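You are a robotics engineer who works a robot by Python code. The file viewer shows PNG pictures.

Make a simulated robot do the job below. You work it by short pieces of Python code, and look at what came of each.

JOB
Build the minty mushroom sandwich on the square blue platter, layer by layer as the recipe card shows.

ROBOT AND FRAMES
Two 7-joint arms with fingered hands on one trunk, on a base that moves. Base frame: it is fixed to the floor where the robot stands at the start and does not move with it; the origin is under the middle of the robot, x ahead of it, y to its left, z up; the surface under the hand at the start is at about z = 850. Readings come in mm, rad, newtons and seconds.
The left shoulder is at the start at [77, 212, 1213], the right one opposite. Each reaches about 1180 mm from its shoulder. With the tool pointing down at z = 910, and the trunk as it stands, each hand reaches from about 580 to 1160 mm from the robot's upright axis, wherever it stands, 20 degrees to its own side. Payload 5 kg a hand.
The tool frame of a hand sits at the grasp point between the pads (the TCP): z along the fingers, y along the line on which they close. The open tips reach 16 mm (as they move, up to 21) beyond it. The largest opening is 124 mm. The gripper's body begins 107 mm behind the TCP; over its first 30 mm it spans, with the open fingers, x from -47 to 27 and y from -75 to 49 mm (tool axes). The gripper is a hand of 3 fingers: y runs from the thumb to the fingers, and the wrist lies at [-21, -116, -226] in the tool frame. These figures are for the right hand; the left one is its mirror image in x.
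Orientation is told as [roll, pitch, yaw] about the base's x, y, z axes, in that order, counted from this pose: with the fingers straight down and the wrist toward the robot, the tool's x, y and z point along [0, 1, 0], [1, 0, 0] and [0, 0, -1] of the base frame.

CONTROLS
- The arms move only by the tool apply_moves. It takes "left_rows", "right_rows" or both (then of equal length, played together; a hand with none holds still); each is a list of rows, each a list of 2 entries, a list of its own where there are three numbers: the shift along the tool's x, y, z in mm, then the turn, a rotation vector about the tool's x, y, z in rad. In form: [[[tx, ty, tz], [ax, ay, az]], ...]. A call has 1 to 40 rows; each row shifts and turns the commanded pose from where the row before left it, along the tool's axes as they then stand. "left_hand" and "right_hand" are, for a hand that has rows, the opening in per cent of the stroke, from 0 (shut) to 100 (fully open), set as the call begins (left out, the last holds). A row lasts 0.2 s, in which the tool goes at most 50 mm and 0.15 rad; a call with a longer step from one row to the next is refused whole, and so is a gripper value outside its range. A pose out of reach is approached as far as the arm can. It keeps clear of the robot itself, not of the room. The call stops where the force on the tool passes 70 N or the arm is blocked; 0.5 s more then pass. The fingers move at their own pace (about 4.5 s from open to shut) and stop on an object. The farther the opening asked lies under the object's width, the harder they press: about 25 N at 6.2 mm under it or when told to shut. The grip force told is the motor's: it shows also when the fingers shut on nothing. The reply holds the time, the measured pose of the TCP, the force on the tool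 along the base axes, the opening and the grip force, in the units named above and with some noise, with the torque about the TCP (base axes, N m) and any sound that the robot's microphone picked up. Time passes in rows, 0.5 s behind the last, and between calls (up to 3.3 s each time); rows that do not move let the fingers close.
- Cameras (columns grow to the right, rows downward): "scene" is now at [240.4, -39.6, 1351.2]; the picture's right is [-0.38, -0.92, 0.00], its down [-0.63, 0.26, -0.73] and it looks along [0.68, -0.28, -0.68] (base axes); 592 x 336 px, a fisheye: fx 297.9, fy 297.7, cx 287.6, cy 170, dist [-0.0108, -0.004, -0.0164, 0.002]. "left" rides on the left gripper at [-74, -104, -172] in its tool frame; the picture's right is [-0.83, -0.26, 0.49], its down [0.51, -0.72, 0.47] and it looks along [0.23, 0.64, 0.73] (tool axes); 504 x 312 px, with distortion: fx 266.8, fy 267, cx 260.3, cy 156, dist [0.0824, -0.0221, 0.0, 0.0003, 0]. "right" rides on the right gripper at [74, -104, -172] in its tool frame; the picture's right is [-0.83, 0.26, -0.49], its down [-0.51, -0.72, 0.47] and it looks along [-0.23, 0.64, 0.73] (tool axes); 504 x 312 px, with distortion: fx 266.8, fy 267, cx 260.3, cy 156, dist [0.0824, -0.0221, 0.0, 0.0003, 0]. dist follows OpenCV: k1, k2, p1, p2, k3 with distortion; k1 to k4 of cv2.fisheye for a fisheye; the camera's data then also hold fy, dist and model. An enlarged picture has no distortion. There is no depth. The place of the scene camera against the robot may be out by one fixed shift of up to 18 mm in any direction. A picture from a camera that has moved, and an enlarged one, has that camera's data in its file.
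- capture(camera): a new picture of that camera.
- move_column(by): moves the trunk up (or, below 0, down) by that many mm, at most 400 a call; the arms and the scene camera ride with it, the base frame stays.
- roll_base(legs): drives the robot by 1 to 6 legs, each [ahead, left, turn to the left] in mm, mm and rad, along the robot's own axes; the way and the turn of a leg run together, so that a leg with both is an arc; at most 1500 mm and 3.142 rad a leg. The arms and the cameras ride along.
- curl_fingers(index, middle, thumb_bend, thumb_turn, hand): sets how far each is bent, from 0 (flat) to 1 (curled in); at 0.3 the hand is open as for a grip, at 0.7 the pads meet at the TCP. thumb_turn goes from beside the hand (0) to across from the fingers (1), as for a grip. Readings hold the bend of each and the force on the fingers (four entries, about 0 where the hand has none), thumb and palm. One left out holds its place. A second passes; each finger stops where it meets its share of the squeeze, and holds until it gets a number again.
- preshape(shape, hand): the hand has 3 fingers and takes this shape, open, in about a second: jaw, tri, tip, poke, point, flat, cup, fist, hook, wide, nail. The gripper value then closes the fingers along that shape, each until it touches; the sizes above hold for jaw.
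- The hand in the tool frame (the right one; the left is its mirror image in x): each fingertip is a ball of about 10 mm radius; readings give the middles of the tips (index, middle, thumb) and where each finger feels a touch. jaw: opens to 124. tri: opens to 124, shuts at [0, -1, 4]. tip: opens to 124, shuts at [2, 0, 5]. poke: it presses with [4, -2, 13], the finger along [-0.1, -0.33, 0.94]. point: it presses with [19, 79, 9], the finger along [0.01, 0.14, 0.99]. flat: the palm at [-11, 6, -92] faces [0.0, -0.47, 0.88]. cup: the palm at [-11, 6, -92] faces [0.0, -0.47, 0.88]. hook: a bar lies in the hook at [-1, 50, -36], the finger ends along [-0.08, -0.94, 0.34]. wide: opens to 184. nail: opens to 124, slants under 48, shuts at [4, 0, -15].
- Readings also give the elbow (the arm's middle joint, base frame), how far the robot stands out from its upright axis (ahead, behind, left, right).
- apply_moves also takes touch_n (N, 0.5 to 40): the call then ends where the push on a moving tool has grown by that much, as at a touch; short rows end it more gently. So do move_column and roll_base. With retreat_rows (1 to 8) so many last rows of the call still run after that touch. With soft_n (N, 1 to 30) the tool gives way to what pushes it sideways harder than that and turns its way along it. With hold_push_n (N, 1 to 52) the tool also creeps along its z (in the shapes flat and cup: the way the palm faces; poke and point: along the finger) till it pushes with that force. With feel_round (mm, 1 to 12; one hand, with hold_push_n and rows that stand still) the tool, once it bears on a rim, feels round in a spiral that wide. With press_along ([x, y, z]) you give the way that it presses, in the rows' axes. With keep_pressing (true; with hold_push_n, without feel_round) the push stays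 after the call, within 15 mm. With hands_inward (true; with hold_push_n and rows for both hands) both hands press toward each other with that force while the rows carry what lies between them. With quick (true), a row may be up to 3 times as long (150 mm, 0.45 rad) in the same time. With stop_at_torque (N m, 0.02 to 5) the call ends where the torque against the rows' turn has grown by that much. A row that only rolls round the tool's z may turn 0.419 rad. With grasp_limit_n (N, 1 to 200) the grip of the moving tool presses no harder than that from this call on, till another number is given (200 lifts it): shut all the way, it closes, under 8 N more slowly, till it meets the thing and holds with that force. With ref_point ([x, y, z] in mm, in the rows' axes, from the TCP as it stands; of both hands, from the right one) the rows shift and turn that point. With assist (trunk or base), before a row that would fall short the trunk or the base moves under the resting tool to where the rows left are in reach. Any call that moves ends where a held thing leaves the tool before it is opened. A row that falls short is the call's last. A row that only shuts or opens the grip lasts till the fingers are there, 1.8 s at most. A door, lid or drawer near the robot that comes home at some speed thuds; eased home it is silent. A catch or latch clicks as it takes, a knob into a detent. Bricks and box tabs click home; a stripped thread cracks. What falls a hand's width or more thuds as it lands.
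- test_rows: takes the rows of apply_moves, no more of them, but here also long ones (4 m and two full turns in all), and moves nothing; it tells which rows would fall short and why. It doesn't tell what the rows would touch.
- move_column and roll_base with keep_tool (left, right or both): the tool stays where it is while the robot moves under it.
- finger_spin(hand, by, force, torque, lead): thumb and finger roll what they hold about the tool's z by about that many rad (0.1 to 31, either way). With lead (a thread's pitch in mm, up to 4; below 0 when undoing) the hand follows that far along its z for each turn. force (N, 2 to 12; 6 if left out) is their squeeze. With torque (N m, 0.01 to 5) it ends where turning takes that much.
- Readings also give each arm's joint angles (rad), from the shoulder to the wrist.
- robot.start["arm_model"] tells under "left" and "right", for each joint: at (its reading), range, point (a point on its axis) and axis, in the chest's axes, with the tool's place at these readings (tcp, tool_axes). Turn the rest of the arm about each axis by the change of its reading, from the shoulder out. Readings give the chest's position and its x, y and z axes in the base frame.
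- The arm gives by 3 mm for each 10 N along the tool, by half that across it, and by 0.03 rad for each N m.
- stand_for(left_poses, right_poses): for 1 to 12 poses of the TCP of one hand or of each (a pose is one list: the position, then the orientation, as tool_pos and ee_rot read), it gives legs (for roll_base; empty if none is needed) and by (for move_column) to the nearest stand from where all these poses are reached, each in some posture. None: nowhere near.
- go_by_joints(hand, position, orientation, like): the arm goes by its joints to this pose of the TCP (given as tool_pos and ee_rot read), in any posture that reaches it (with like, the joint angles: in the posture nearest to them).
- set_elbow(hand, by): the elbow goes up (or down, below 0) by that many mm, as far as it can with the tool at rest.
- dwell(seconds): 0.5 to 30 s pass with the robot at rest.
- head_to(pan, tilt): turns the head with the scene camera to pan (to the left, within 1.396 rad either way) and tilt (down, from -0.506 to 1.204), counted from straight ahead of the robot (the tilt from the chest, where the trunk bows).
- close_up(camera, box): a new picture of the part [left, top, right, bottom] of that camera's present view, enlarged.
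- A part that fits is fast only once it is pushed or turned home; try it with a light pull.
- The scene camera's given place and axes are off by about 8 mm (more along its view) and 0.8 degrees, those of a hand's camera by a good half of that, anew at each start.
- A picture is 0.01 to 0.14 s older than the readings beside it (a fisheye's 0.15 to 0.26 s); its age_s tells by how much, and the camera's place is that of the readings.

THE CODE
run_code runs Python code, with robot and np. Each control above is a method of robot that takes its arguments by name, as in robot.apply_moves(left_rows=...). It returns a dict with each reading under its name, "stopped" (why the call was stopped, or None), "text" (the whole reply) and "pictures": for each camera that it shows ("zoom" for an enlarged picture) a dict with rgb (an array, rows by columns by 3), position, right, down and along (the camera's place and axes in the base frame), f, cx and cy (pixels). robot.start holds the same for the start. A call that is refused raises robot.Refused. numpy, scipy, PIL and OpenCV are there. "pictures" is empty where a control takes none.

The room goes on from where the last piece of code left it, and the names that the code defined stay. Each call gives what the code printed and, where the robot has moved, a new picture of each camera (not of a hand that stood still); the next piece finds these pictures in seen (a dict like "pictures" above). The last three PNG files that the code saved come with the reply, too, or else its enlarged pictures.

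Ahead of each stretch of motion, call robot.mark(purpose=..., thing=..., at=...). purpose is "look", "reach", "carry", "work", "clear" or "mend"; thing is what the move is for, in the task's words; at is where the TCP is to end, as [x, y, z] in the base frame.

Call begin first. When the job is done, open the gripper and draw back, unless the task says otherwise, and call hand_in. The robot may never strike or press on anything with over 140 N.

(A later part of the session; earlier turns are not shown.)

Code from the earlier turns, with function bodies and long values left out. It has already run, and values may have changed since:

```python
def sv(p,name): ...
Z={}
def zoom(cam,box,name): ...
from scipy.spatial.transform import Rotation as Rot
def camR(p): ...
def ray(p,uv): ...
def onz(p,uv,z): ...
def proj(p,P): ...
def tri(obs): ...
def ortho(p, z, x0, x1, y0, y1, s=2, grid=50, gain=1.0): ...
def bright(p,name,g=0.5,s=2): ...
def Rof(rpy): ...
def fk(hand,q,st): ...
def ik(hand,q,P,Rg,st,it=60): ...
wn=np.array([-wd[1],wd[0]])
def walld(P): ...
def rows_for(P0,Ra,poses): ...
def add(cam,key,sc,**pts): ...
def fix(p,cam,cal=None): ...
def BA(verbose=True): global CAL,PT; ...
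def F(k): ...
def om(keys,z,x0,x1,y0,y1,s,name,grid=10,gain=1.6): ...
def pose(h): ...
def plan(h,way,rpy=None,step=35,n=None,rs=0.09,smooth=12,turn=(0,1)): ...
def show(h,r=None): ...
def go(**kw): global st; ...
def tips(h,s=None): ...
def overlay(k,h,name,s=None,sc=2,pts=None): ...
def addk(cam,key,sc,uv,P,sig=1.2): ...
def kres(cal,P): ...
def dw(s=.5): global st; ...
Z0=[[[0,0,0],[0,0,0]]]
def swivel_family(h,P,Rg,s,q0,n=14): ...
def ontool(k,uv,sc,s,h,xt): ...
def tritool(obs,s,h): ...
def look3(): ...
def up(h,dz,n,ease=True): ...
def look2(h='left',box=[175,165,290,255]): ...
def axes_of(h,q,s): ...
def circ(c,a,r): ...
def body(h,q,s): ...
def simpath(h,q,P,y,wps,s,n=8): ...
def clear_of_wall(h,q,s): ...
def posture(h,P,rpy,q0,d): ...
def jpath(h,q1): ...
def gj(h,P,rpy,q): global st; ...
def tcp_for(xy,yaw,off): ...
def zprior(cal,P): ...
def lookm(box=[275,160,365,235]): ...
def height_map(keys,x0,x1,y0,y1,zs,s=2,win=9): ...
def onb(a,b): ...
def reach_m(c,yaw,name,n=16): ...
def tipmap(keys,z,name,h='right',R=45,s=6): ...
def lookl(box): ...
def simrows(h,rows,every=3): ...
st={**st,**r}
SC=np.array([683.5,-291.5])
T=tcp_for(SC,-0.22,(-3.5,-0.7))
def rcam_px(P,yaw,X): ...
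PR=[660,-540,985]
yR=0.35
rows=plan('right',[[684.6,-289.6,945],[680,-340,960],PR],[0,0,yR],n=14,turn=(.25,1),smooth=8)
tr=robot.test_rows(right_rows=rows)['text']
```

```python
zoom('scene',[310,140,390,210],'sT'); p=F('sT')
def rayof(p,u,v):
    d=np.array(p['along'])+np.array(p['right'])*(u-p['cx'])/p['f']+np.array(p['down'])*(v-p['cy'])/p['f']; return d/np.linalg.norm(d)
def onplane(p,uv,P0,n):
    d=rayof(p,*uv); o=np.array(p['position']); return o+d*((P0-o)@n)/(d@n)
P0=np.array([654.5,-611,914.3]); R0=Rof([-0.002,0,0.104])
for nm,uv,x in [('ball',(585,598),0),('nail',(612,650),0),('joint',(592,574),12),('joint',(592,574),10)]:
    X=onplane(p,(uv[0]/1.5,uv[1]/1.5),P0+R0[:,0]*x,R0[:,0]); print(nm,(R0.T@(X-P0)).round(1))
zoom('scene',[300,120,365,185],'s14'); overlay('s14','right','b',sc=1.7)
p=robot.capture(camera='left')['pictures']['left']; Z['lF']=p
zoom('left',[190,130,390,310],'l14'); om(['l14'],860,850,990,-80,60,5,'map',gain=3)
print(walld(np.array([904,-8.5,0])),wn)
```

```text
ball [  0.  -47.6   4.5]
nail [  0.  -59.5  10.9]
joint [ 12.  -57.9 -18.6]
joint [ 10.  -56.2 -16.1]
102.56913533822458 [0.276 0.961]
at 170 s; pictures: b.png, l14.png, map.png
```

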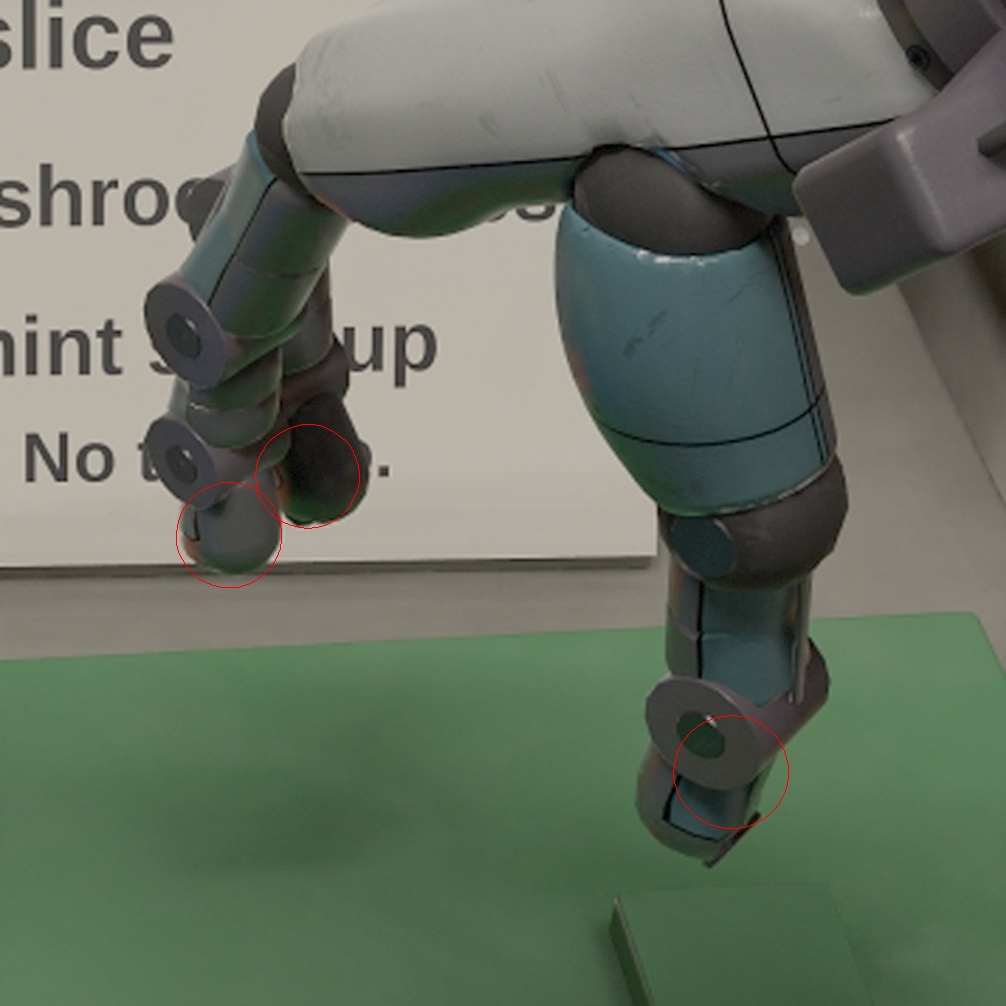

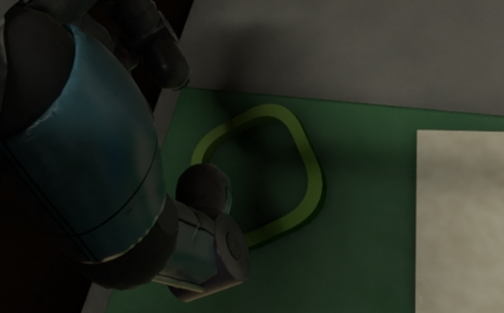

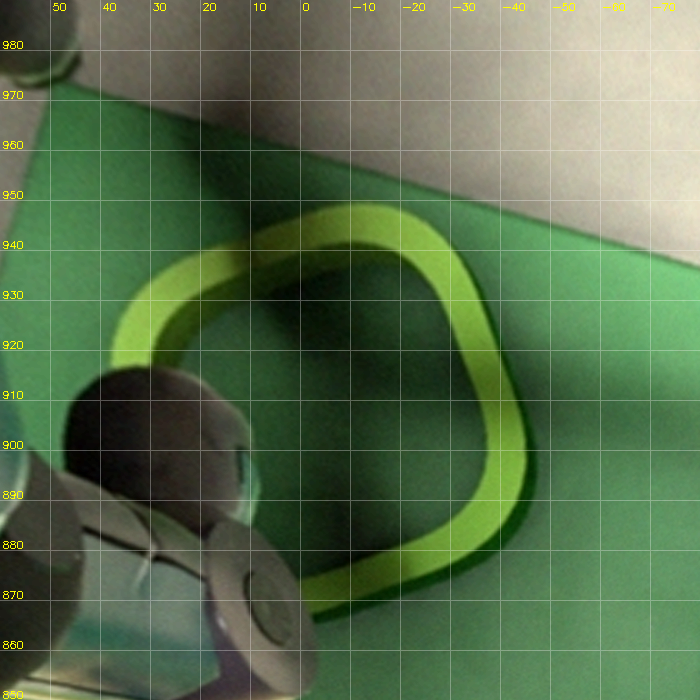

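```python
TR=tcp_for((874.2,-20),0.367,(-4,-1.5)); print(TR)
rows=plan('left',[[TR[0],TR[1],895],[TR[0],TR[1],872]],[0,-0.02,0.367],n=8,smooth=6)
m=simrows('left',rows,4); tr=robot.test_rows(left_rows=rows)['text']; print(m,tr[:100])
if m>20 and tr.startswith('every row'):
    robot.mark(purpose='reach',thing='capsicum ring',at=[float(TR[0]),float(TR[1]),857])
    r=go(left_rows=rows,left_hand=17); show('left'); print(clear_of_wall('left',np.array(st['left_joint angles']),st))
    lookl([95,150,150,205]); tipmap(['s14','l14'],869,'map',h='left',R=45,s=6)
```

```text
[873.722 -15.755]
0 [902.  -9. 931.] 0.0 [ 1.16  0.21 -0.4   1.44 -0.01 -1.61  0.75] {'wrist': 109, 'elbow': 46, 'fore': 74}
4 [875. -15. 894.] 0.0 [ 1.08  0.22 -0.41  1.5  -0.03 -1.59  0.78] {'wrist': 124, 'elbow': 49, 'fore': 85}
7 [874. -16. 872.] 0.0 [ 1.06  0.22 -0.42  1.49 -0.04 -1.56  0.79] {'wrist': 125, 'elbow': 52, 'fore': 86}
46 every row is in reach
left fingertips at the last pose, as now bent (base frame): [[902.0, -4.0, 886
t 171.9 stopped None
  tool_pos [871.9, -12.5, 871.8]
  ee_rot [-0.002, -0.016, 0.369]
  force [-0.4, -0.6, 0.1]
  gripper_width 20.7
  grasp_force 0.1
  finger forces [0.1, 0.1, 0.0, 0.0, 0.0, 0.1]
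  fingertips [[-4.9, 19.8, -13.5], [12.8, -4.3, -57.7], [-3.4, -20.2, -15.1]]
  joint angles [1.047, 0.239, -0.41, 1.499, 0.026, -1.513, 0.696]
  elbow [372.9, 118.5, 938.3]
  >> left joints allow a turn about the tool's z of: [2.618, -2.094]
{'wrist': 112, 'elbow': 43, 'fore': 74}
at 172 s; pictures: scene, left, a.png, b.png, map.png
```

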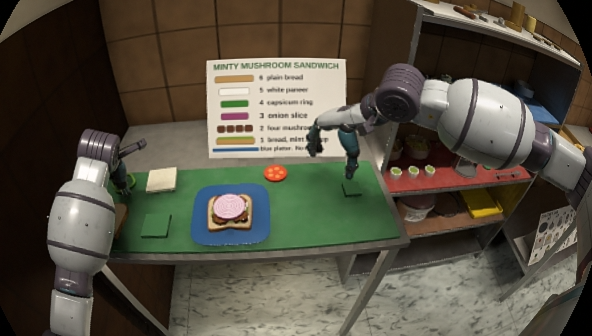

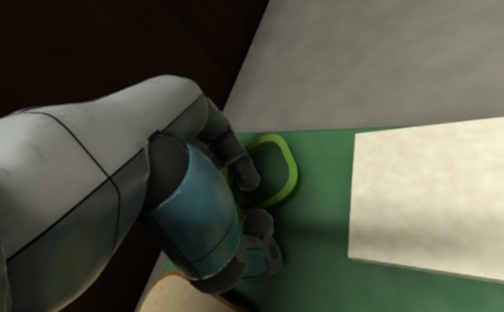

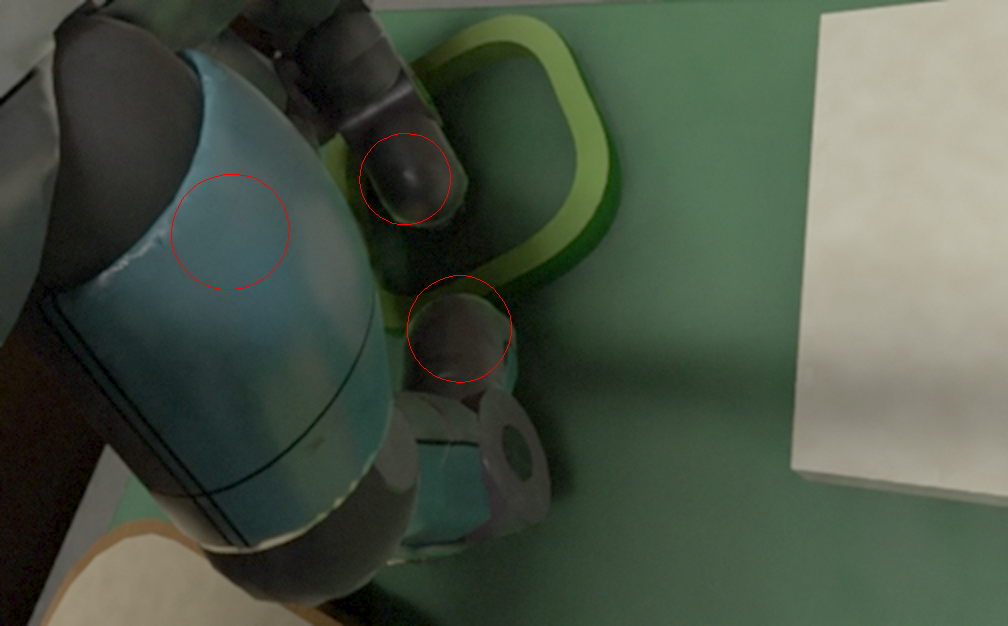

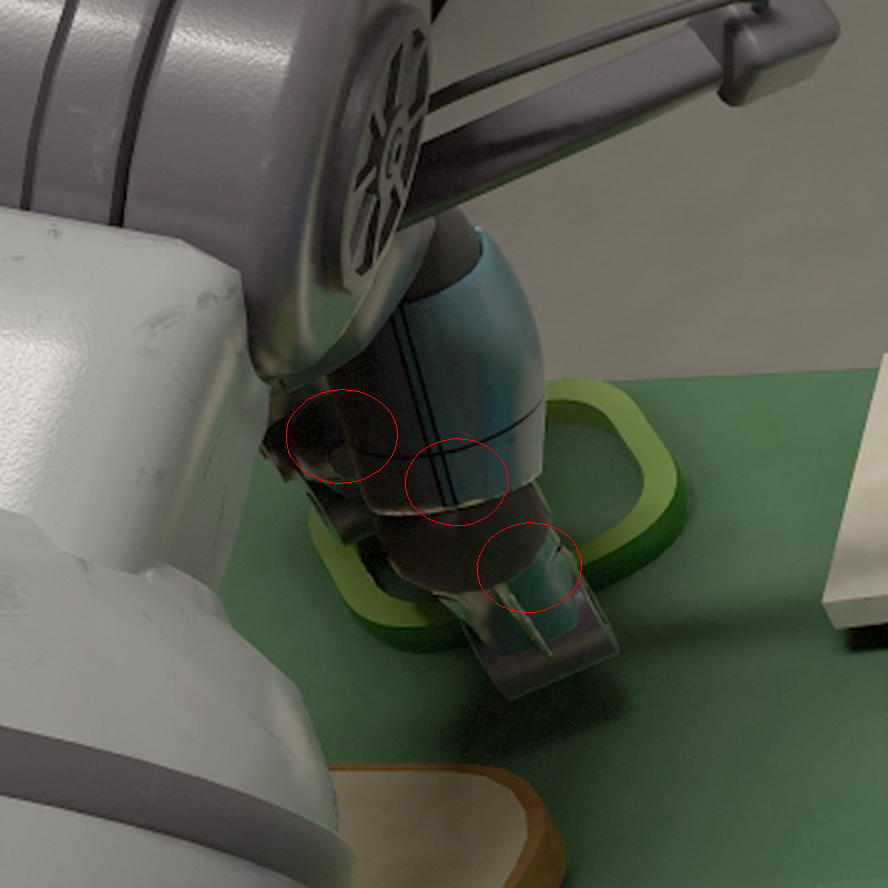

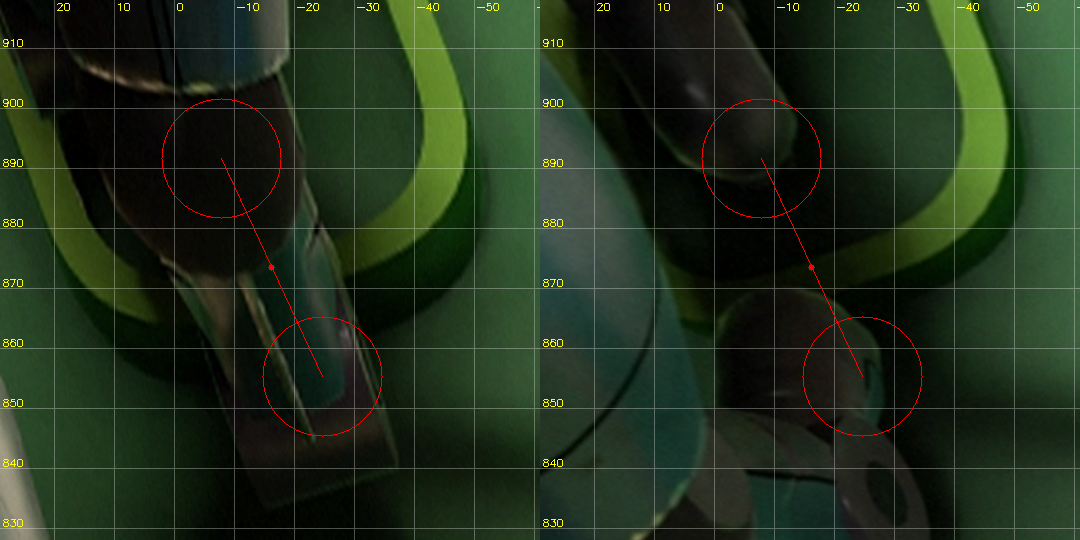

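```python
r=go(left_rows=plan('left',[[873,-15.6,866],[873,-15.6,858.5]],[0,-0.02,0.367],n=4,smooth=3)); show('left')
r=go(left_rows=Z0*3,hold_push_n=2); show('left')
r=go(left_rows=Z0*5,left_hand=0,grasp_limit_n=3,hold_push_n=2); show('left')
zoom('left',[215,140,325,250],'l14'); bright(Z['l14'],'a.png',.45,2)
```

```text
t 173.1 stopped None
  tool_pos [874.4, -15.8, 858.5]
  ee_rot [-0.001, -0.028, 0.369]
  force [0.5, 0.0, -0.1]
  gripper_width 20.7
  grasp_force 0.1
  finger forces [0.1, 0.0, 0.0, 0.0, 0.0, 0.1]
  fingertips [[-4.9, 19.8, -13.5], [12.9, -4.1, -57.0], [-3.4, -20.2, -15.1]]
  joint angles [1.035, 0.234, -0.417, 1.487, 0.009, -1.482, 0.707]
  elbow [362.3, 112.2, 931.8]
  >> left joints allow a turn about the tool's z of: [2.618, -2.094]
t 173.9 stopped None
  tool_pos [874.2, -14.9, 857.6]
  ee_rot [-0.001, -0.028, 0.369]
  force [0.3, -0.5, 1.6]
  gripper_width 20.7
  grasp_force 0.1
  finger forces [0.3, 0.0, 0.1, 0.0, 1.2, 0.0]
  fingertips [[-4.9, 19.8, -13.5], [12.9, -4.1, -57.0], [-3.4, -20.2, -15.1]]
  joint angles [1.033, 0.234, -0.417, 1.484, 0.009, -1.478, 0.709]
  elbow [362.3, 112.2, 931.8]
  >> left_mean force: [-0.83, -0.2, 0.61]
  >> left_touch: [[-9.7, 14.0, -4.2], -, [-2.5, -20.6, -4.6]]
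  >> right_mean force: [0.04, -0.05, 0.03]
  >> left joints allow a turn about the tool's z of: [2.618, -2.094]
t 176.3 stopped None
  tool_pos [874.1, -14.5, 858.0]
  ee_rot [-0.001, -0.029, 0.369]
  force [-0.3, 0.1, 2.9]
  gripper_width 0.0
  grasp_force 3.3
  finger forces [1.1, 0.0, 0.0, 0.0, 0.1, 0.0]
  fingertips [[-5.9, 9.1, -13.7], [12.9, -4.8, -64.0], [-1.9, -11.4, -15.8]]
  joint angles [1.033, 0.234, -0.415, 1.485, 0.009, -1.48, 0.707]
  elbow [363.9, 115.6, 930.9]
  >> left_mean force: [0.58, -0.06, 2.09]
  >> left_touch: [[-12.5, 2.3, -3.3], -, -]
  >> right_mean force: [0.06, 0.28, 0.05]
  >> left joints allow a turn about the tool's z of: [2.618, -2.094]
at 176 s; pictures: scene, left, l14.png, a.png
```

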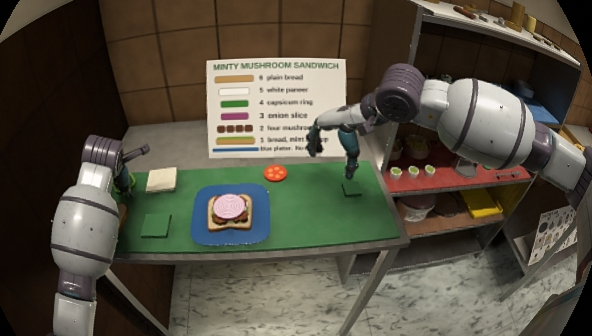

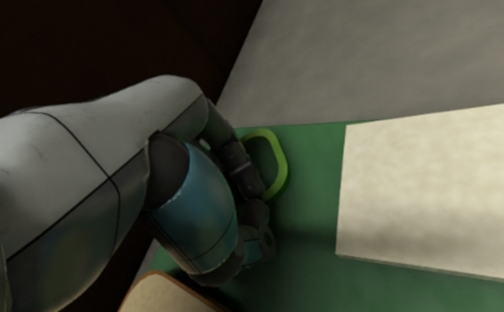

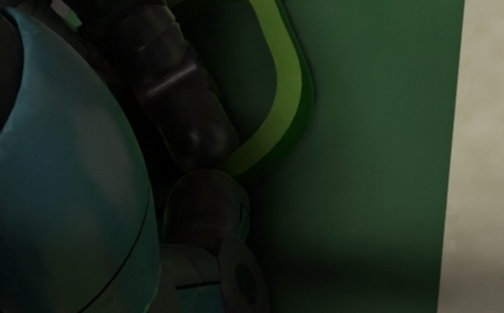

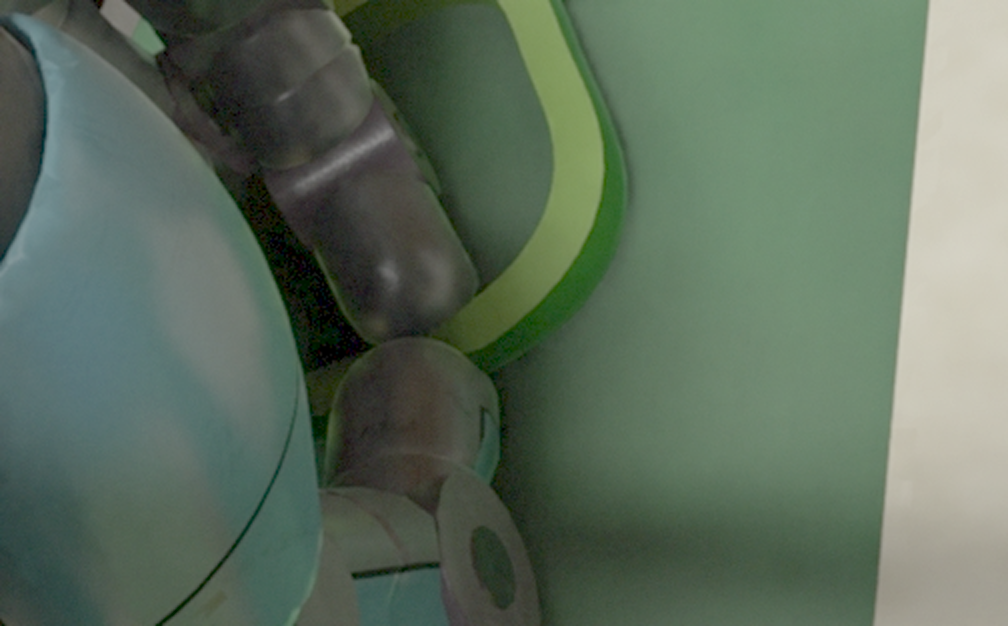

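```python
robot.mark(purpose='carry',thing='capsicum ring',at=[653,-288,899])
r=go(left_rows=up('left',30,7)); show('left')
zoom('left',[200,110,350,260],'l14'); bright(Z['l14'],'a.png',.45,2); zoom('scene',[95,150,150,205],'s14'); bright(Z['s14'],'b.png',.5,1.5)
```

```text
t 178.1 stopped None
  tool_pos [875.1, -15.8, 886.9]
  ee_rot [-0.001, -0.028, 0.369]
  force [-0.6, -0.6, -1.3]
  gripper_width 0.0
  grasp_force 3.0
  finger forces [0.0, 0.1, 0.0, 0.1, 0.0, 0.1]
  fingertips [[-6.7, 7.6, -14.4], [12.9, -4.8, -64.0], [-1.9, -11.4, -15.8]]
  joint angles [1.059, 0.232, -0.407, 1.511, 0.017, -1.529, 0.691]
  elbow [373.9, 116.6, 938.2]
  >> left joints allow a turn about the tool's z of: [2.618, -2.094]
at 178 s; pictures: scene, left, a.png, s14.png, b.png
```

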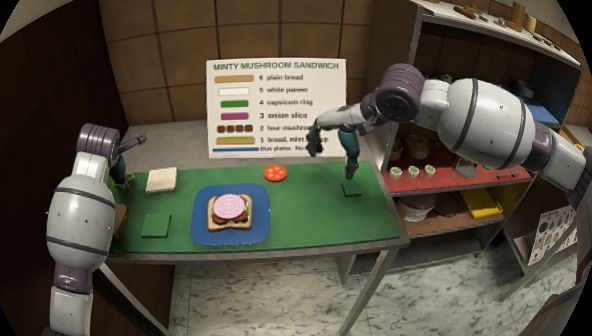

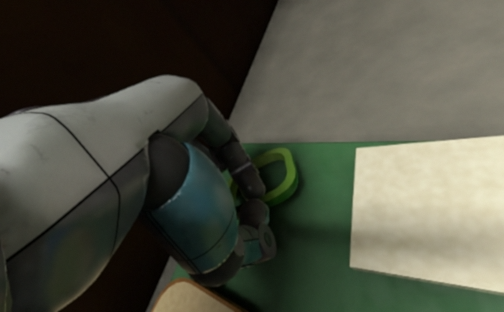

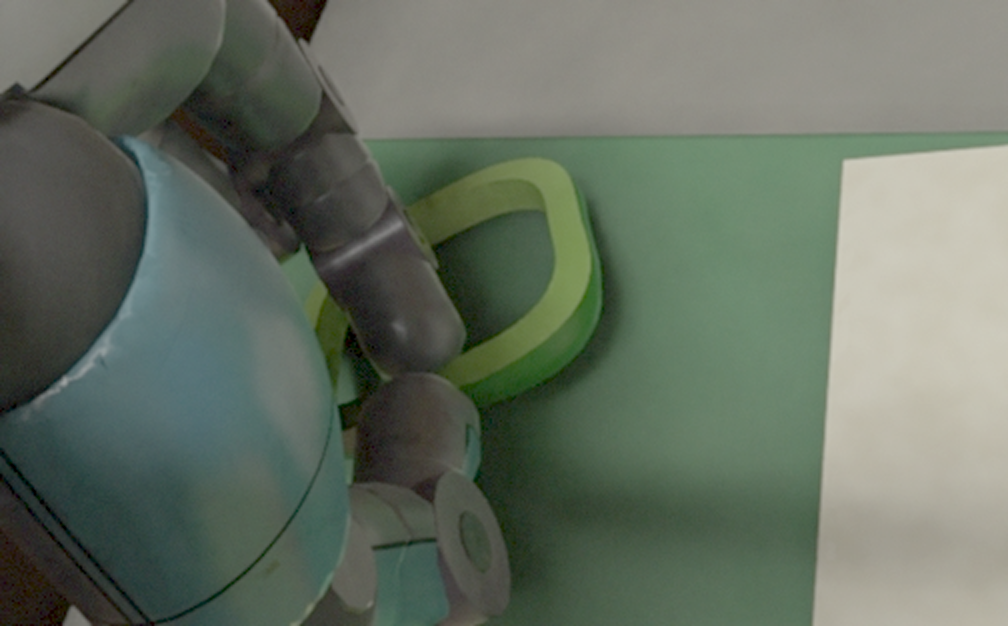

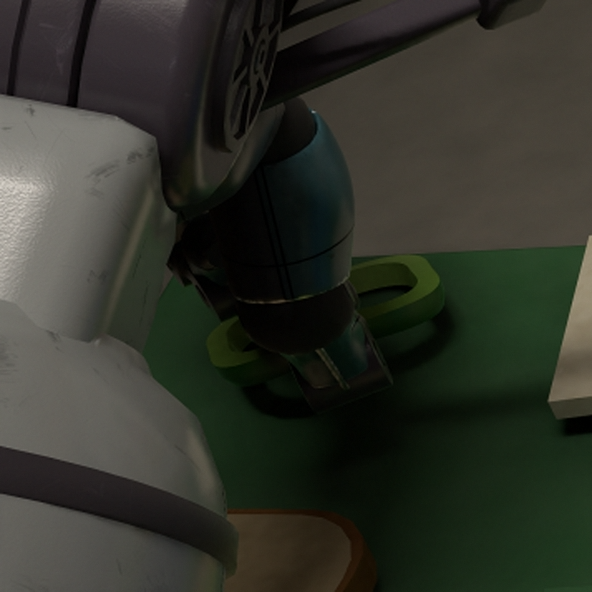

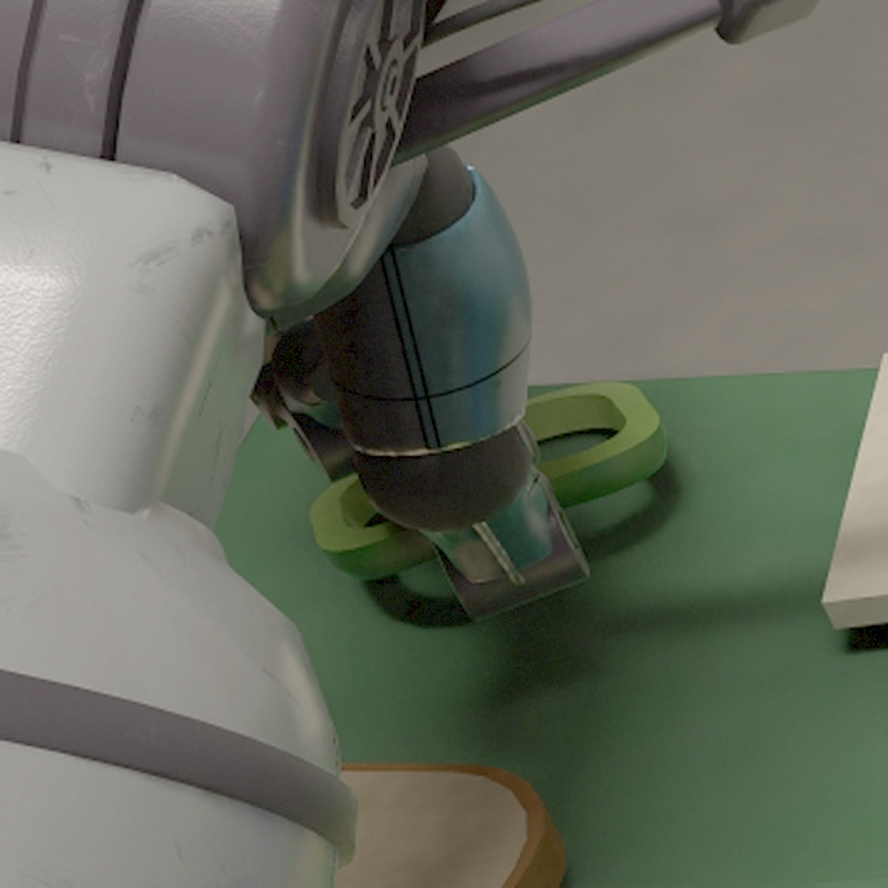

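```python
r=go(left_rows=up('left',32,7)); show('left')
zoom('left',[200,110,350,260],'l14'); bright(Z['l14'],'a.png',.45,2); zoom('scene',[95,150,150,205],'s14'); bright(Z['s14'],'b.png',.5,1.5)
```

```text
t 179.9 stopped None
  tool_pos [874.4, -14.7, 920.0]
  ee_rot [-0.001, -0.029, 0.369]
  force [-0.9, -0.8, -0.6]
  gripper_width 0.0
  grasp_force 3.1
  finger forces [0.0, 0.0, 0.1, 0.0, 0.0, 0.1]
  fingertips [[-6.7, 7.6, -14.4], [12.9, -4.8, -64.0], [-1.9, -11.4, -15.8]]
  joint angles [1.089, 0.23, -0.396, 1.538, 0.026, -1.583, 0.675]
  elbow [382.5, 113.0, 949.1]
  >> left joints allow a turn about the tool's z of: [2.793, -2.269]
at 180 s; pictures: scene, left, a.png, s14.png, b.png
```

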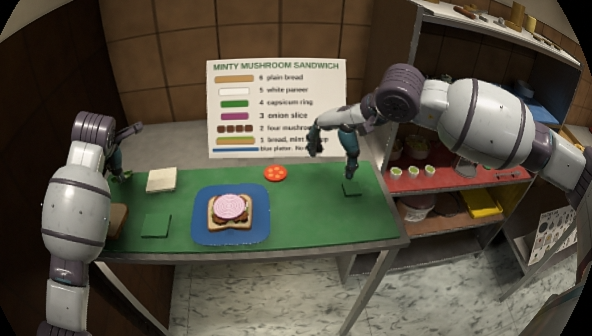

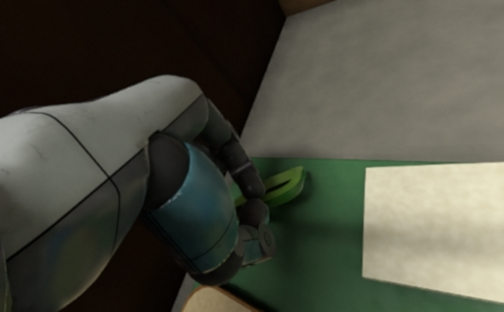

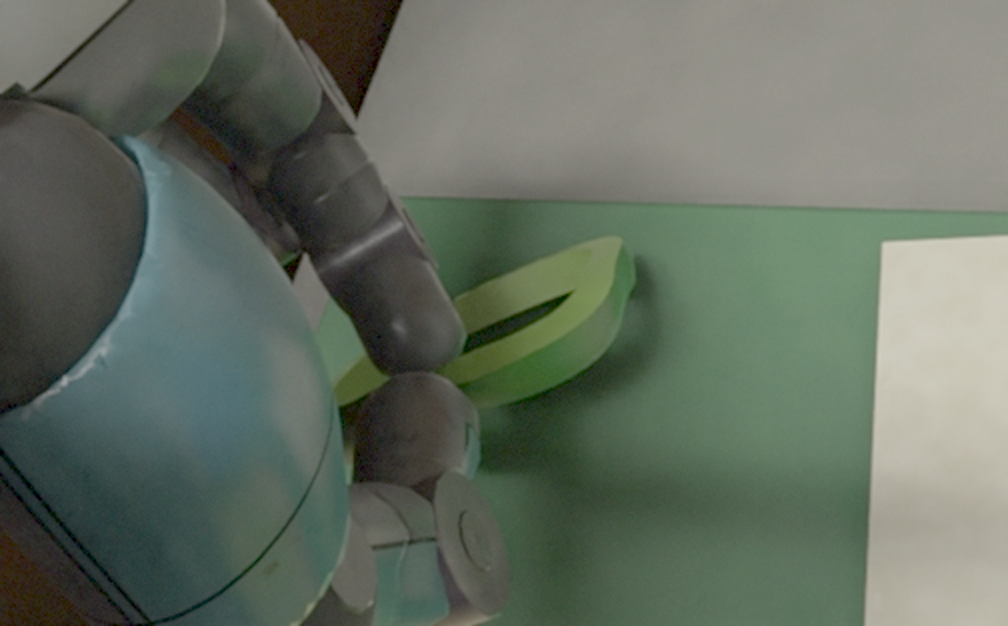

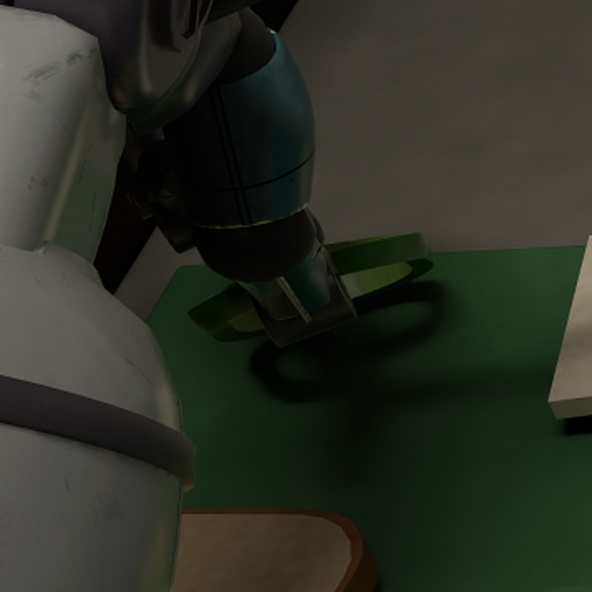

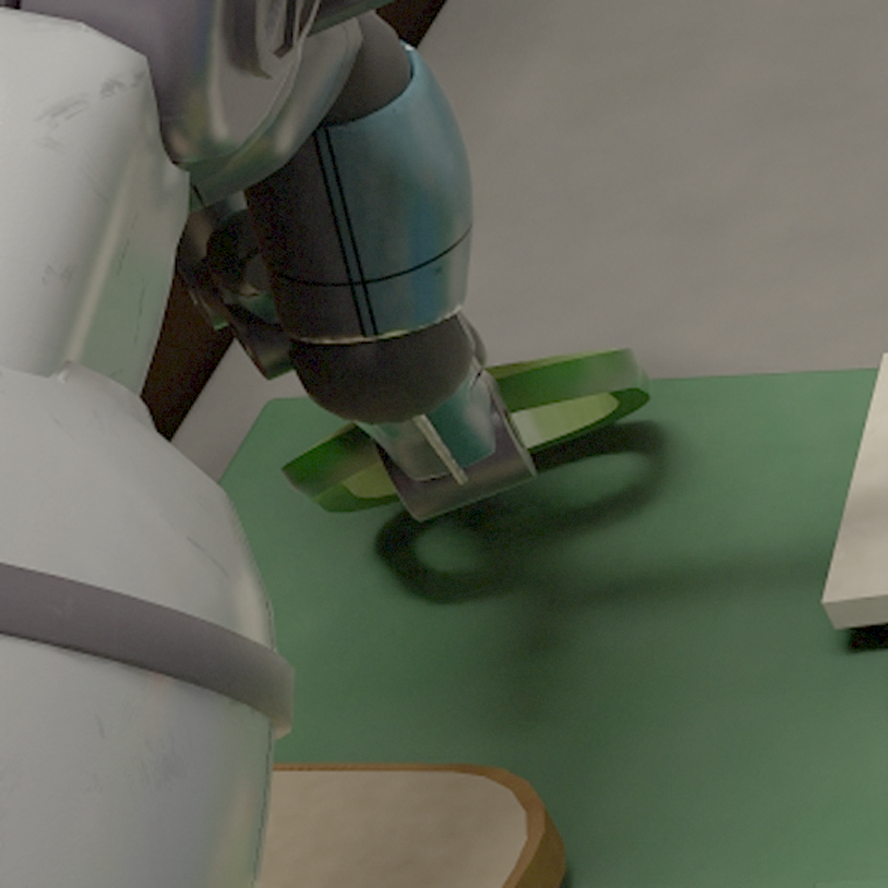

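```python
def ringpts(a_out=35.5,a_in=28.5,n=3.3):
    t=np.linspace(0,2*np.pi,80); f=lambda a:np.stack([a*np.sign(np.cos(t))*abs(np.cos(t))**(2/n),a*np.sign(np.sin(t))*abs(np.sin(t))**(2/n)],1)
    return [(f(a),z) for a in (a_out,a_in) for z in (0,9)]
def held_ring(droop,piv=(-4,-2,-1),tw=0):
    P,R=pose('left'); out=[]
    for c,z in ringpts():
        L=np.c_[c[:,0],c[:,1]+32,np.full(len(c),z-4.5)]
        L=Rot.from_rotvec([0,0,tw]).apply(Rot.from_rotvec([np.radians(droop),0,0]).apply(L))+np.array(piv)
        out.append(P+L@R.T)
    return out
pts=held_ring(47); print(min(p_[:,2].min() for p_ in pts))
overlay('l14','left','a',pts=pts); overlay('s14','left','b',sc=1.5,pts=pts)
for yaw in [0.1,-0.26,-0.7]:
    T=tcp_for(SC,yaw,(-4,30)); print(yaw,T)
    rows=plan('left',[[860,-40,950],[780,-150,965],[T[0],T[1],965]],[0,-0.028,yaw],n=20)
    simrows('left',rows,6)
    fam=swivel_family('left',[T[0],T[1],965],Rof([0,-0.028,yaw]),st,np.array([0.97,0.05,-0.63,1.92,0.16,-1.73,0.42]),n=8)
    print([(round(o[0][5],2),round(float(walld(o[1][3])))) for o in fam])
```

```text
869.7702554470866
0.1 [ 653.312 -293.661]
0 [873. -16. 922.] 0.0 [ 1.09  0.21 -0.4   1.53 -0.04 -1.63  0.76] {'wrist': 126, 'elbow': 52, 'fore': 87}
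6 [823. -90. 957.] 0.0 [ 1.08  0.16 -0.45  1.69 -0.05 -1.76  0.76] {'wrist': 204, 'elbow': 79, 'fore': 144}
12 [ 722. -215.  965.] 0.0 [ 1.    0.06 -0.61  1.88 -0.12 -1.91  0.79] {'wrist': 338, 'elbow': 136, 'fore': 248}
18 [ 655. -292.  965.] 0.0 [ 0.97 -0.02 -0.73  1.96 -0.18 -1.98  0.83] {'wrist': 421, 'elbow': 177, 'fore': 316}
19 [ 653. -294.  965.] 0.0 [ 0.96 -0.02 -0.73  1.96 -0.18 -1.98  0.83] {'wrist': 423, 'elbow': 178, 'fore': 318}
[(np.float64(-1.97), 142), (np.float64(-1.98), 158), (np.float64(-1.99), 176), (np.float64(-2.0), 195), (np.float64(-2.0), 215), (np.float64(-1.99), 236), (np.float64(-1.98), 259), (np.float64(-1.97), 282), (np.float64(-1.97), 282), (np.float64(-1.95), 307), (np.float64(-1.93), 332), (np.float64(-1.91), 359), (np.float64(-1.88), 386), (np.float64(-1.84), 413), (np.float64(-1.81), 442), (np.float64(-1.78), 458)]
-0.26 [ 654.486 -282.888]
0 [873. -16. 922.] 0.0 [ 1.09  0.21 -0.4   1.54 -0.04 -1.63  0.75] {'wrist': 126, 'elbow': 52, 'fore': 87}
6 [825. -88. 957.] 0.0 [ 1.07  0.18 -0.45  1.7   0.01 -1.72  0.68] {'wrist': 191, 'elbow': 68, 'fore': 131}
12 [ 724. -209.  965.] 0.0 [ 1.    0.12 -0.58  1.92  0.06 -1.8   0.61] {'wrist': 301, 'elbow': 106, 'fore': 213}
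18 [ 656. -281.  965.] 0.0 [ 0.96  0.07 -0.68  2.01  0.07 -1.83  0.58] {'wrist': 367, 'elbow': 134, 'fore': 265}
19 [ 654. -283.  965.] 0.0 [ 0.96  0.07 -0.68  2.02  0.07 -1.83  0.58] {'wrist': 368, 'elbow': 134, 'fore': 267}
[(np.float64(-1.72), 87), (np.float64(-1.75), 104), (np.float64(-1.77), 123), (np.float64(-1.79), 143), (np.float64(-1.8), 165), (np.float64(-1.82), 188), (np.float64(-1.82), 212), (np.float64(-1.83), 238), (np.float64(-1.83), 238), (np.float64(-1.83), 264), (np.float64(-1.83), 292), (np.float64(-1.82), 320), (np.float64(-1.81), 349), (np.float64(-1.79), 378), (np.float64(-1.77), 407), (np.float64(-1.75), 437)]
-0.7 [ 660.918 -271.35 ]
0 [874. -16. 922.] 0.0 [ 1.09  0.21 -0.4   1.54 -0.04 -1.63  0.75] {'wrist': 126, 'elbow': 52, 'fore': 87}
6 [827. -85. 956.] 0.0 [ 1.07  0.21 -0.44  1.71  0.1  -1.66  0.58] {'wrist': 174, 'elbow': 54, 'fore': 115}
12 [ 730. -201.  965.] 0.0 [ 1.01  0.19 -0.53  1.91  0.31 -1.67  0.37] {'wrist': 254, 'elbow': 71, 'fore': 170}
18 [ 663. -270.  965.] 0.0 [ 0.98  0.17 -0.61  1.99  0.43 -1.67  0.24] {'wrist': 302, 'elbow': 86, 'fore': 206}
19 [ 661. -271.  965.] 0.0 [ 0.98  0.17 -0.61  2.    0.43 -1.67  0.24] {'wrist': 303, 'elbow': 87, 'fore': 207}
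[(np.float64(-1.43), 38), (np.float64(-1.47), 54), (np.float64(-1.51), 73), (np.float64(-1.55), 93), (np.float64(-1.59), 115), (np.float64(-1.62), 139), (np.float64(-1.65), 164), (np.float64(-1.68), 190), (np.float64(-1.68), 190), (np.float64(-1.71), 217), (np.float64(-1.73), 246), (np.float64(-1.75), 275), (np.float64(-1.77), 304), (np.float64(-1.78), 333), (np.float64(-1.79), 363), (np.float64(-1.79), 392)]
at 180 s; pictures: a.png, b.png
```

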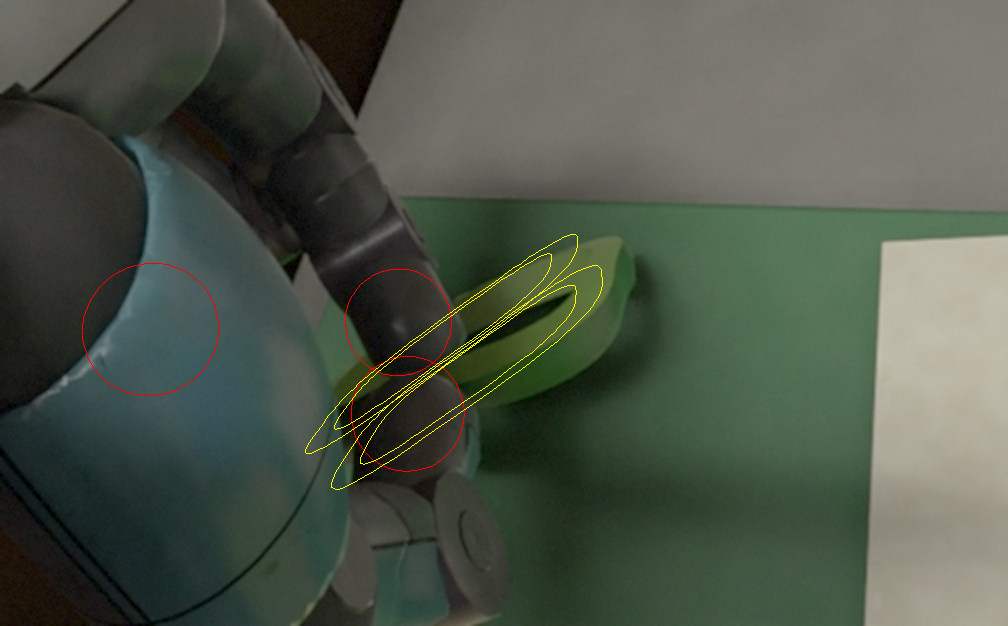

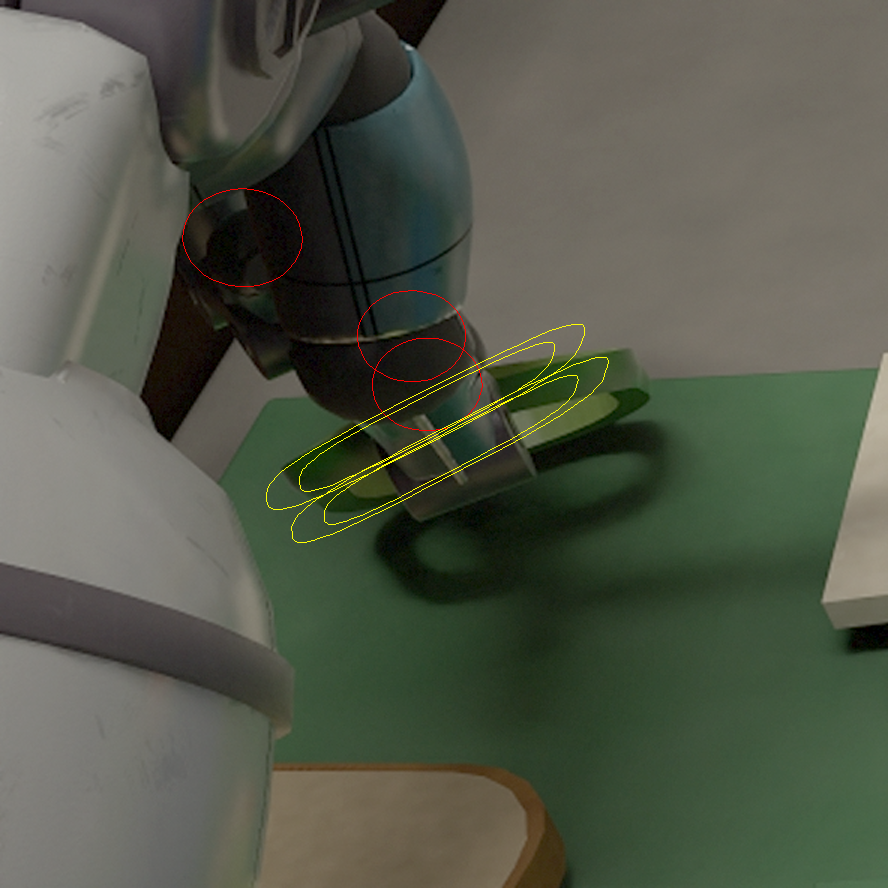

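```python
yr=-0.75; T=tcp_for(SC,yr,(-8,29)); print(T)
rows=plan('left',[[862,-36,952],[785,-145,970],[T[0],T[1],970]],[0,-0.028,yr],n=22,turn=(0.05,0.95))
m=simrows('left',rows,5); tr=robot.test_rows(left_rows=rows)['text']; print(m,tr[:100])
if m>30 and tr.startswith('every row'):
    robot.mark(purpose='carry',thing='capsicum ring',at=[float(T[0]),float(T[1]),903])
    r=go(left_rows=rows); show('left'); print(clear_of_wall('left',np.array(st['left_joint angles']),st))
    zoom('left',[200,110,380,290],'l14'); zoom('scene',[175,145,275,245],'s14'); zoom('right',[0,0,190,118],'r14')
    bright(Z['l14'],'a.png',.6,2); bright(Z['s14'],'b.png',.6,1.5); bright(Z['r14'],'c.png',.6,2)
```

```text
[ 665.16  -267.654]
0 [874. -16. 922.] 0.0 [ 1.09  0.21 -0.4   1.53 -0.04 -1.63  0.76] {'wrist': 126, 'elbow': 52, 'fore': 87}
5 [849. -55. 955.] 0.0 [ 1.09  0.21 -0.41  1.64  0.05 -1.67  0.65] {'wrist': 153, 'elbow': 51, 'fore': 103}
10 [ 786. -143.  969.] 0.0 [ 1.05  0.21 -0.48  1.81  0.23 -1.67  0.45] {'wrist': 210, 'elbow': 59, 'fore': 138}
15 [ 709. -222.  970.] 0.0 [ 1.01  0.2  -0.55  1.93  0.42 -1.65  0.26] {'wrist': 258, 'elbow': 68, 'fore': 171}
20 [ 667. -266.  970.] 0.0001 [ 1.    0.18 -0.6   1.98  0.48 -1.66  0.19] {'wrist': 291, 'elbow': 80, 'fore': 197}
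21 [ 665. -268.  970.] 0.0 [ 1.    0.17 -0.6   1.98  0.48 -1.66  0.19] {'wrist': 293, 'elbow': 81, 'fore': 199}
51 every row is in reach
left fingertips at the last pose, as now bent (base frame): [[641.0, -255.0, 9
t 184.6 stopped None
  tool_pos [638.6, -245.8, 970.3]
  ee_rot [-0.009, -0.022, -0.753]
  force [-0.2, 0.2, -0.6]
  gripper_width 0.0
  grasp_force 3.2
  finger forces [0.0, 0.0, 0.0, 0.1, 0.0, 0.0]
  fingertips [[-6.7, 7.6, -14.4], [12.9, -4.8, -64.0], [-1.9, -11.4, -15.8]]
  joint angles [0.97, 0.232, -0.574, 2.042, 0.592, -1.662, 0.119]
  elbow [338.5, 107.7, 908.2]
  >> left joints allow a turn about the tool's z of: [3.491, -0.873]
{'wrist': 267, 'elbow': 58, 'fore': 174}
at 185 s; pictures: scene, left, a.png, b.png, c.png
```

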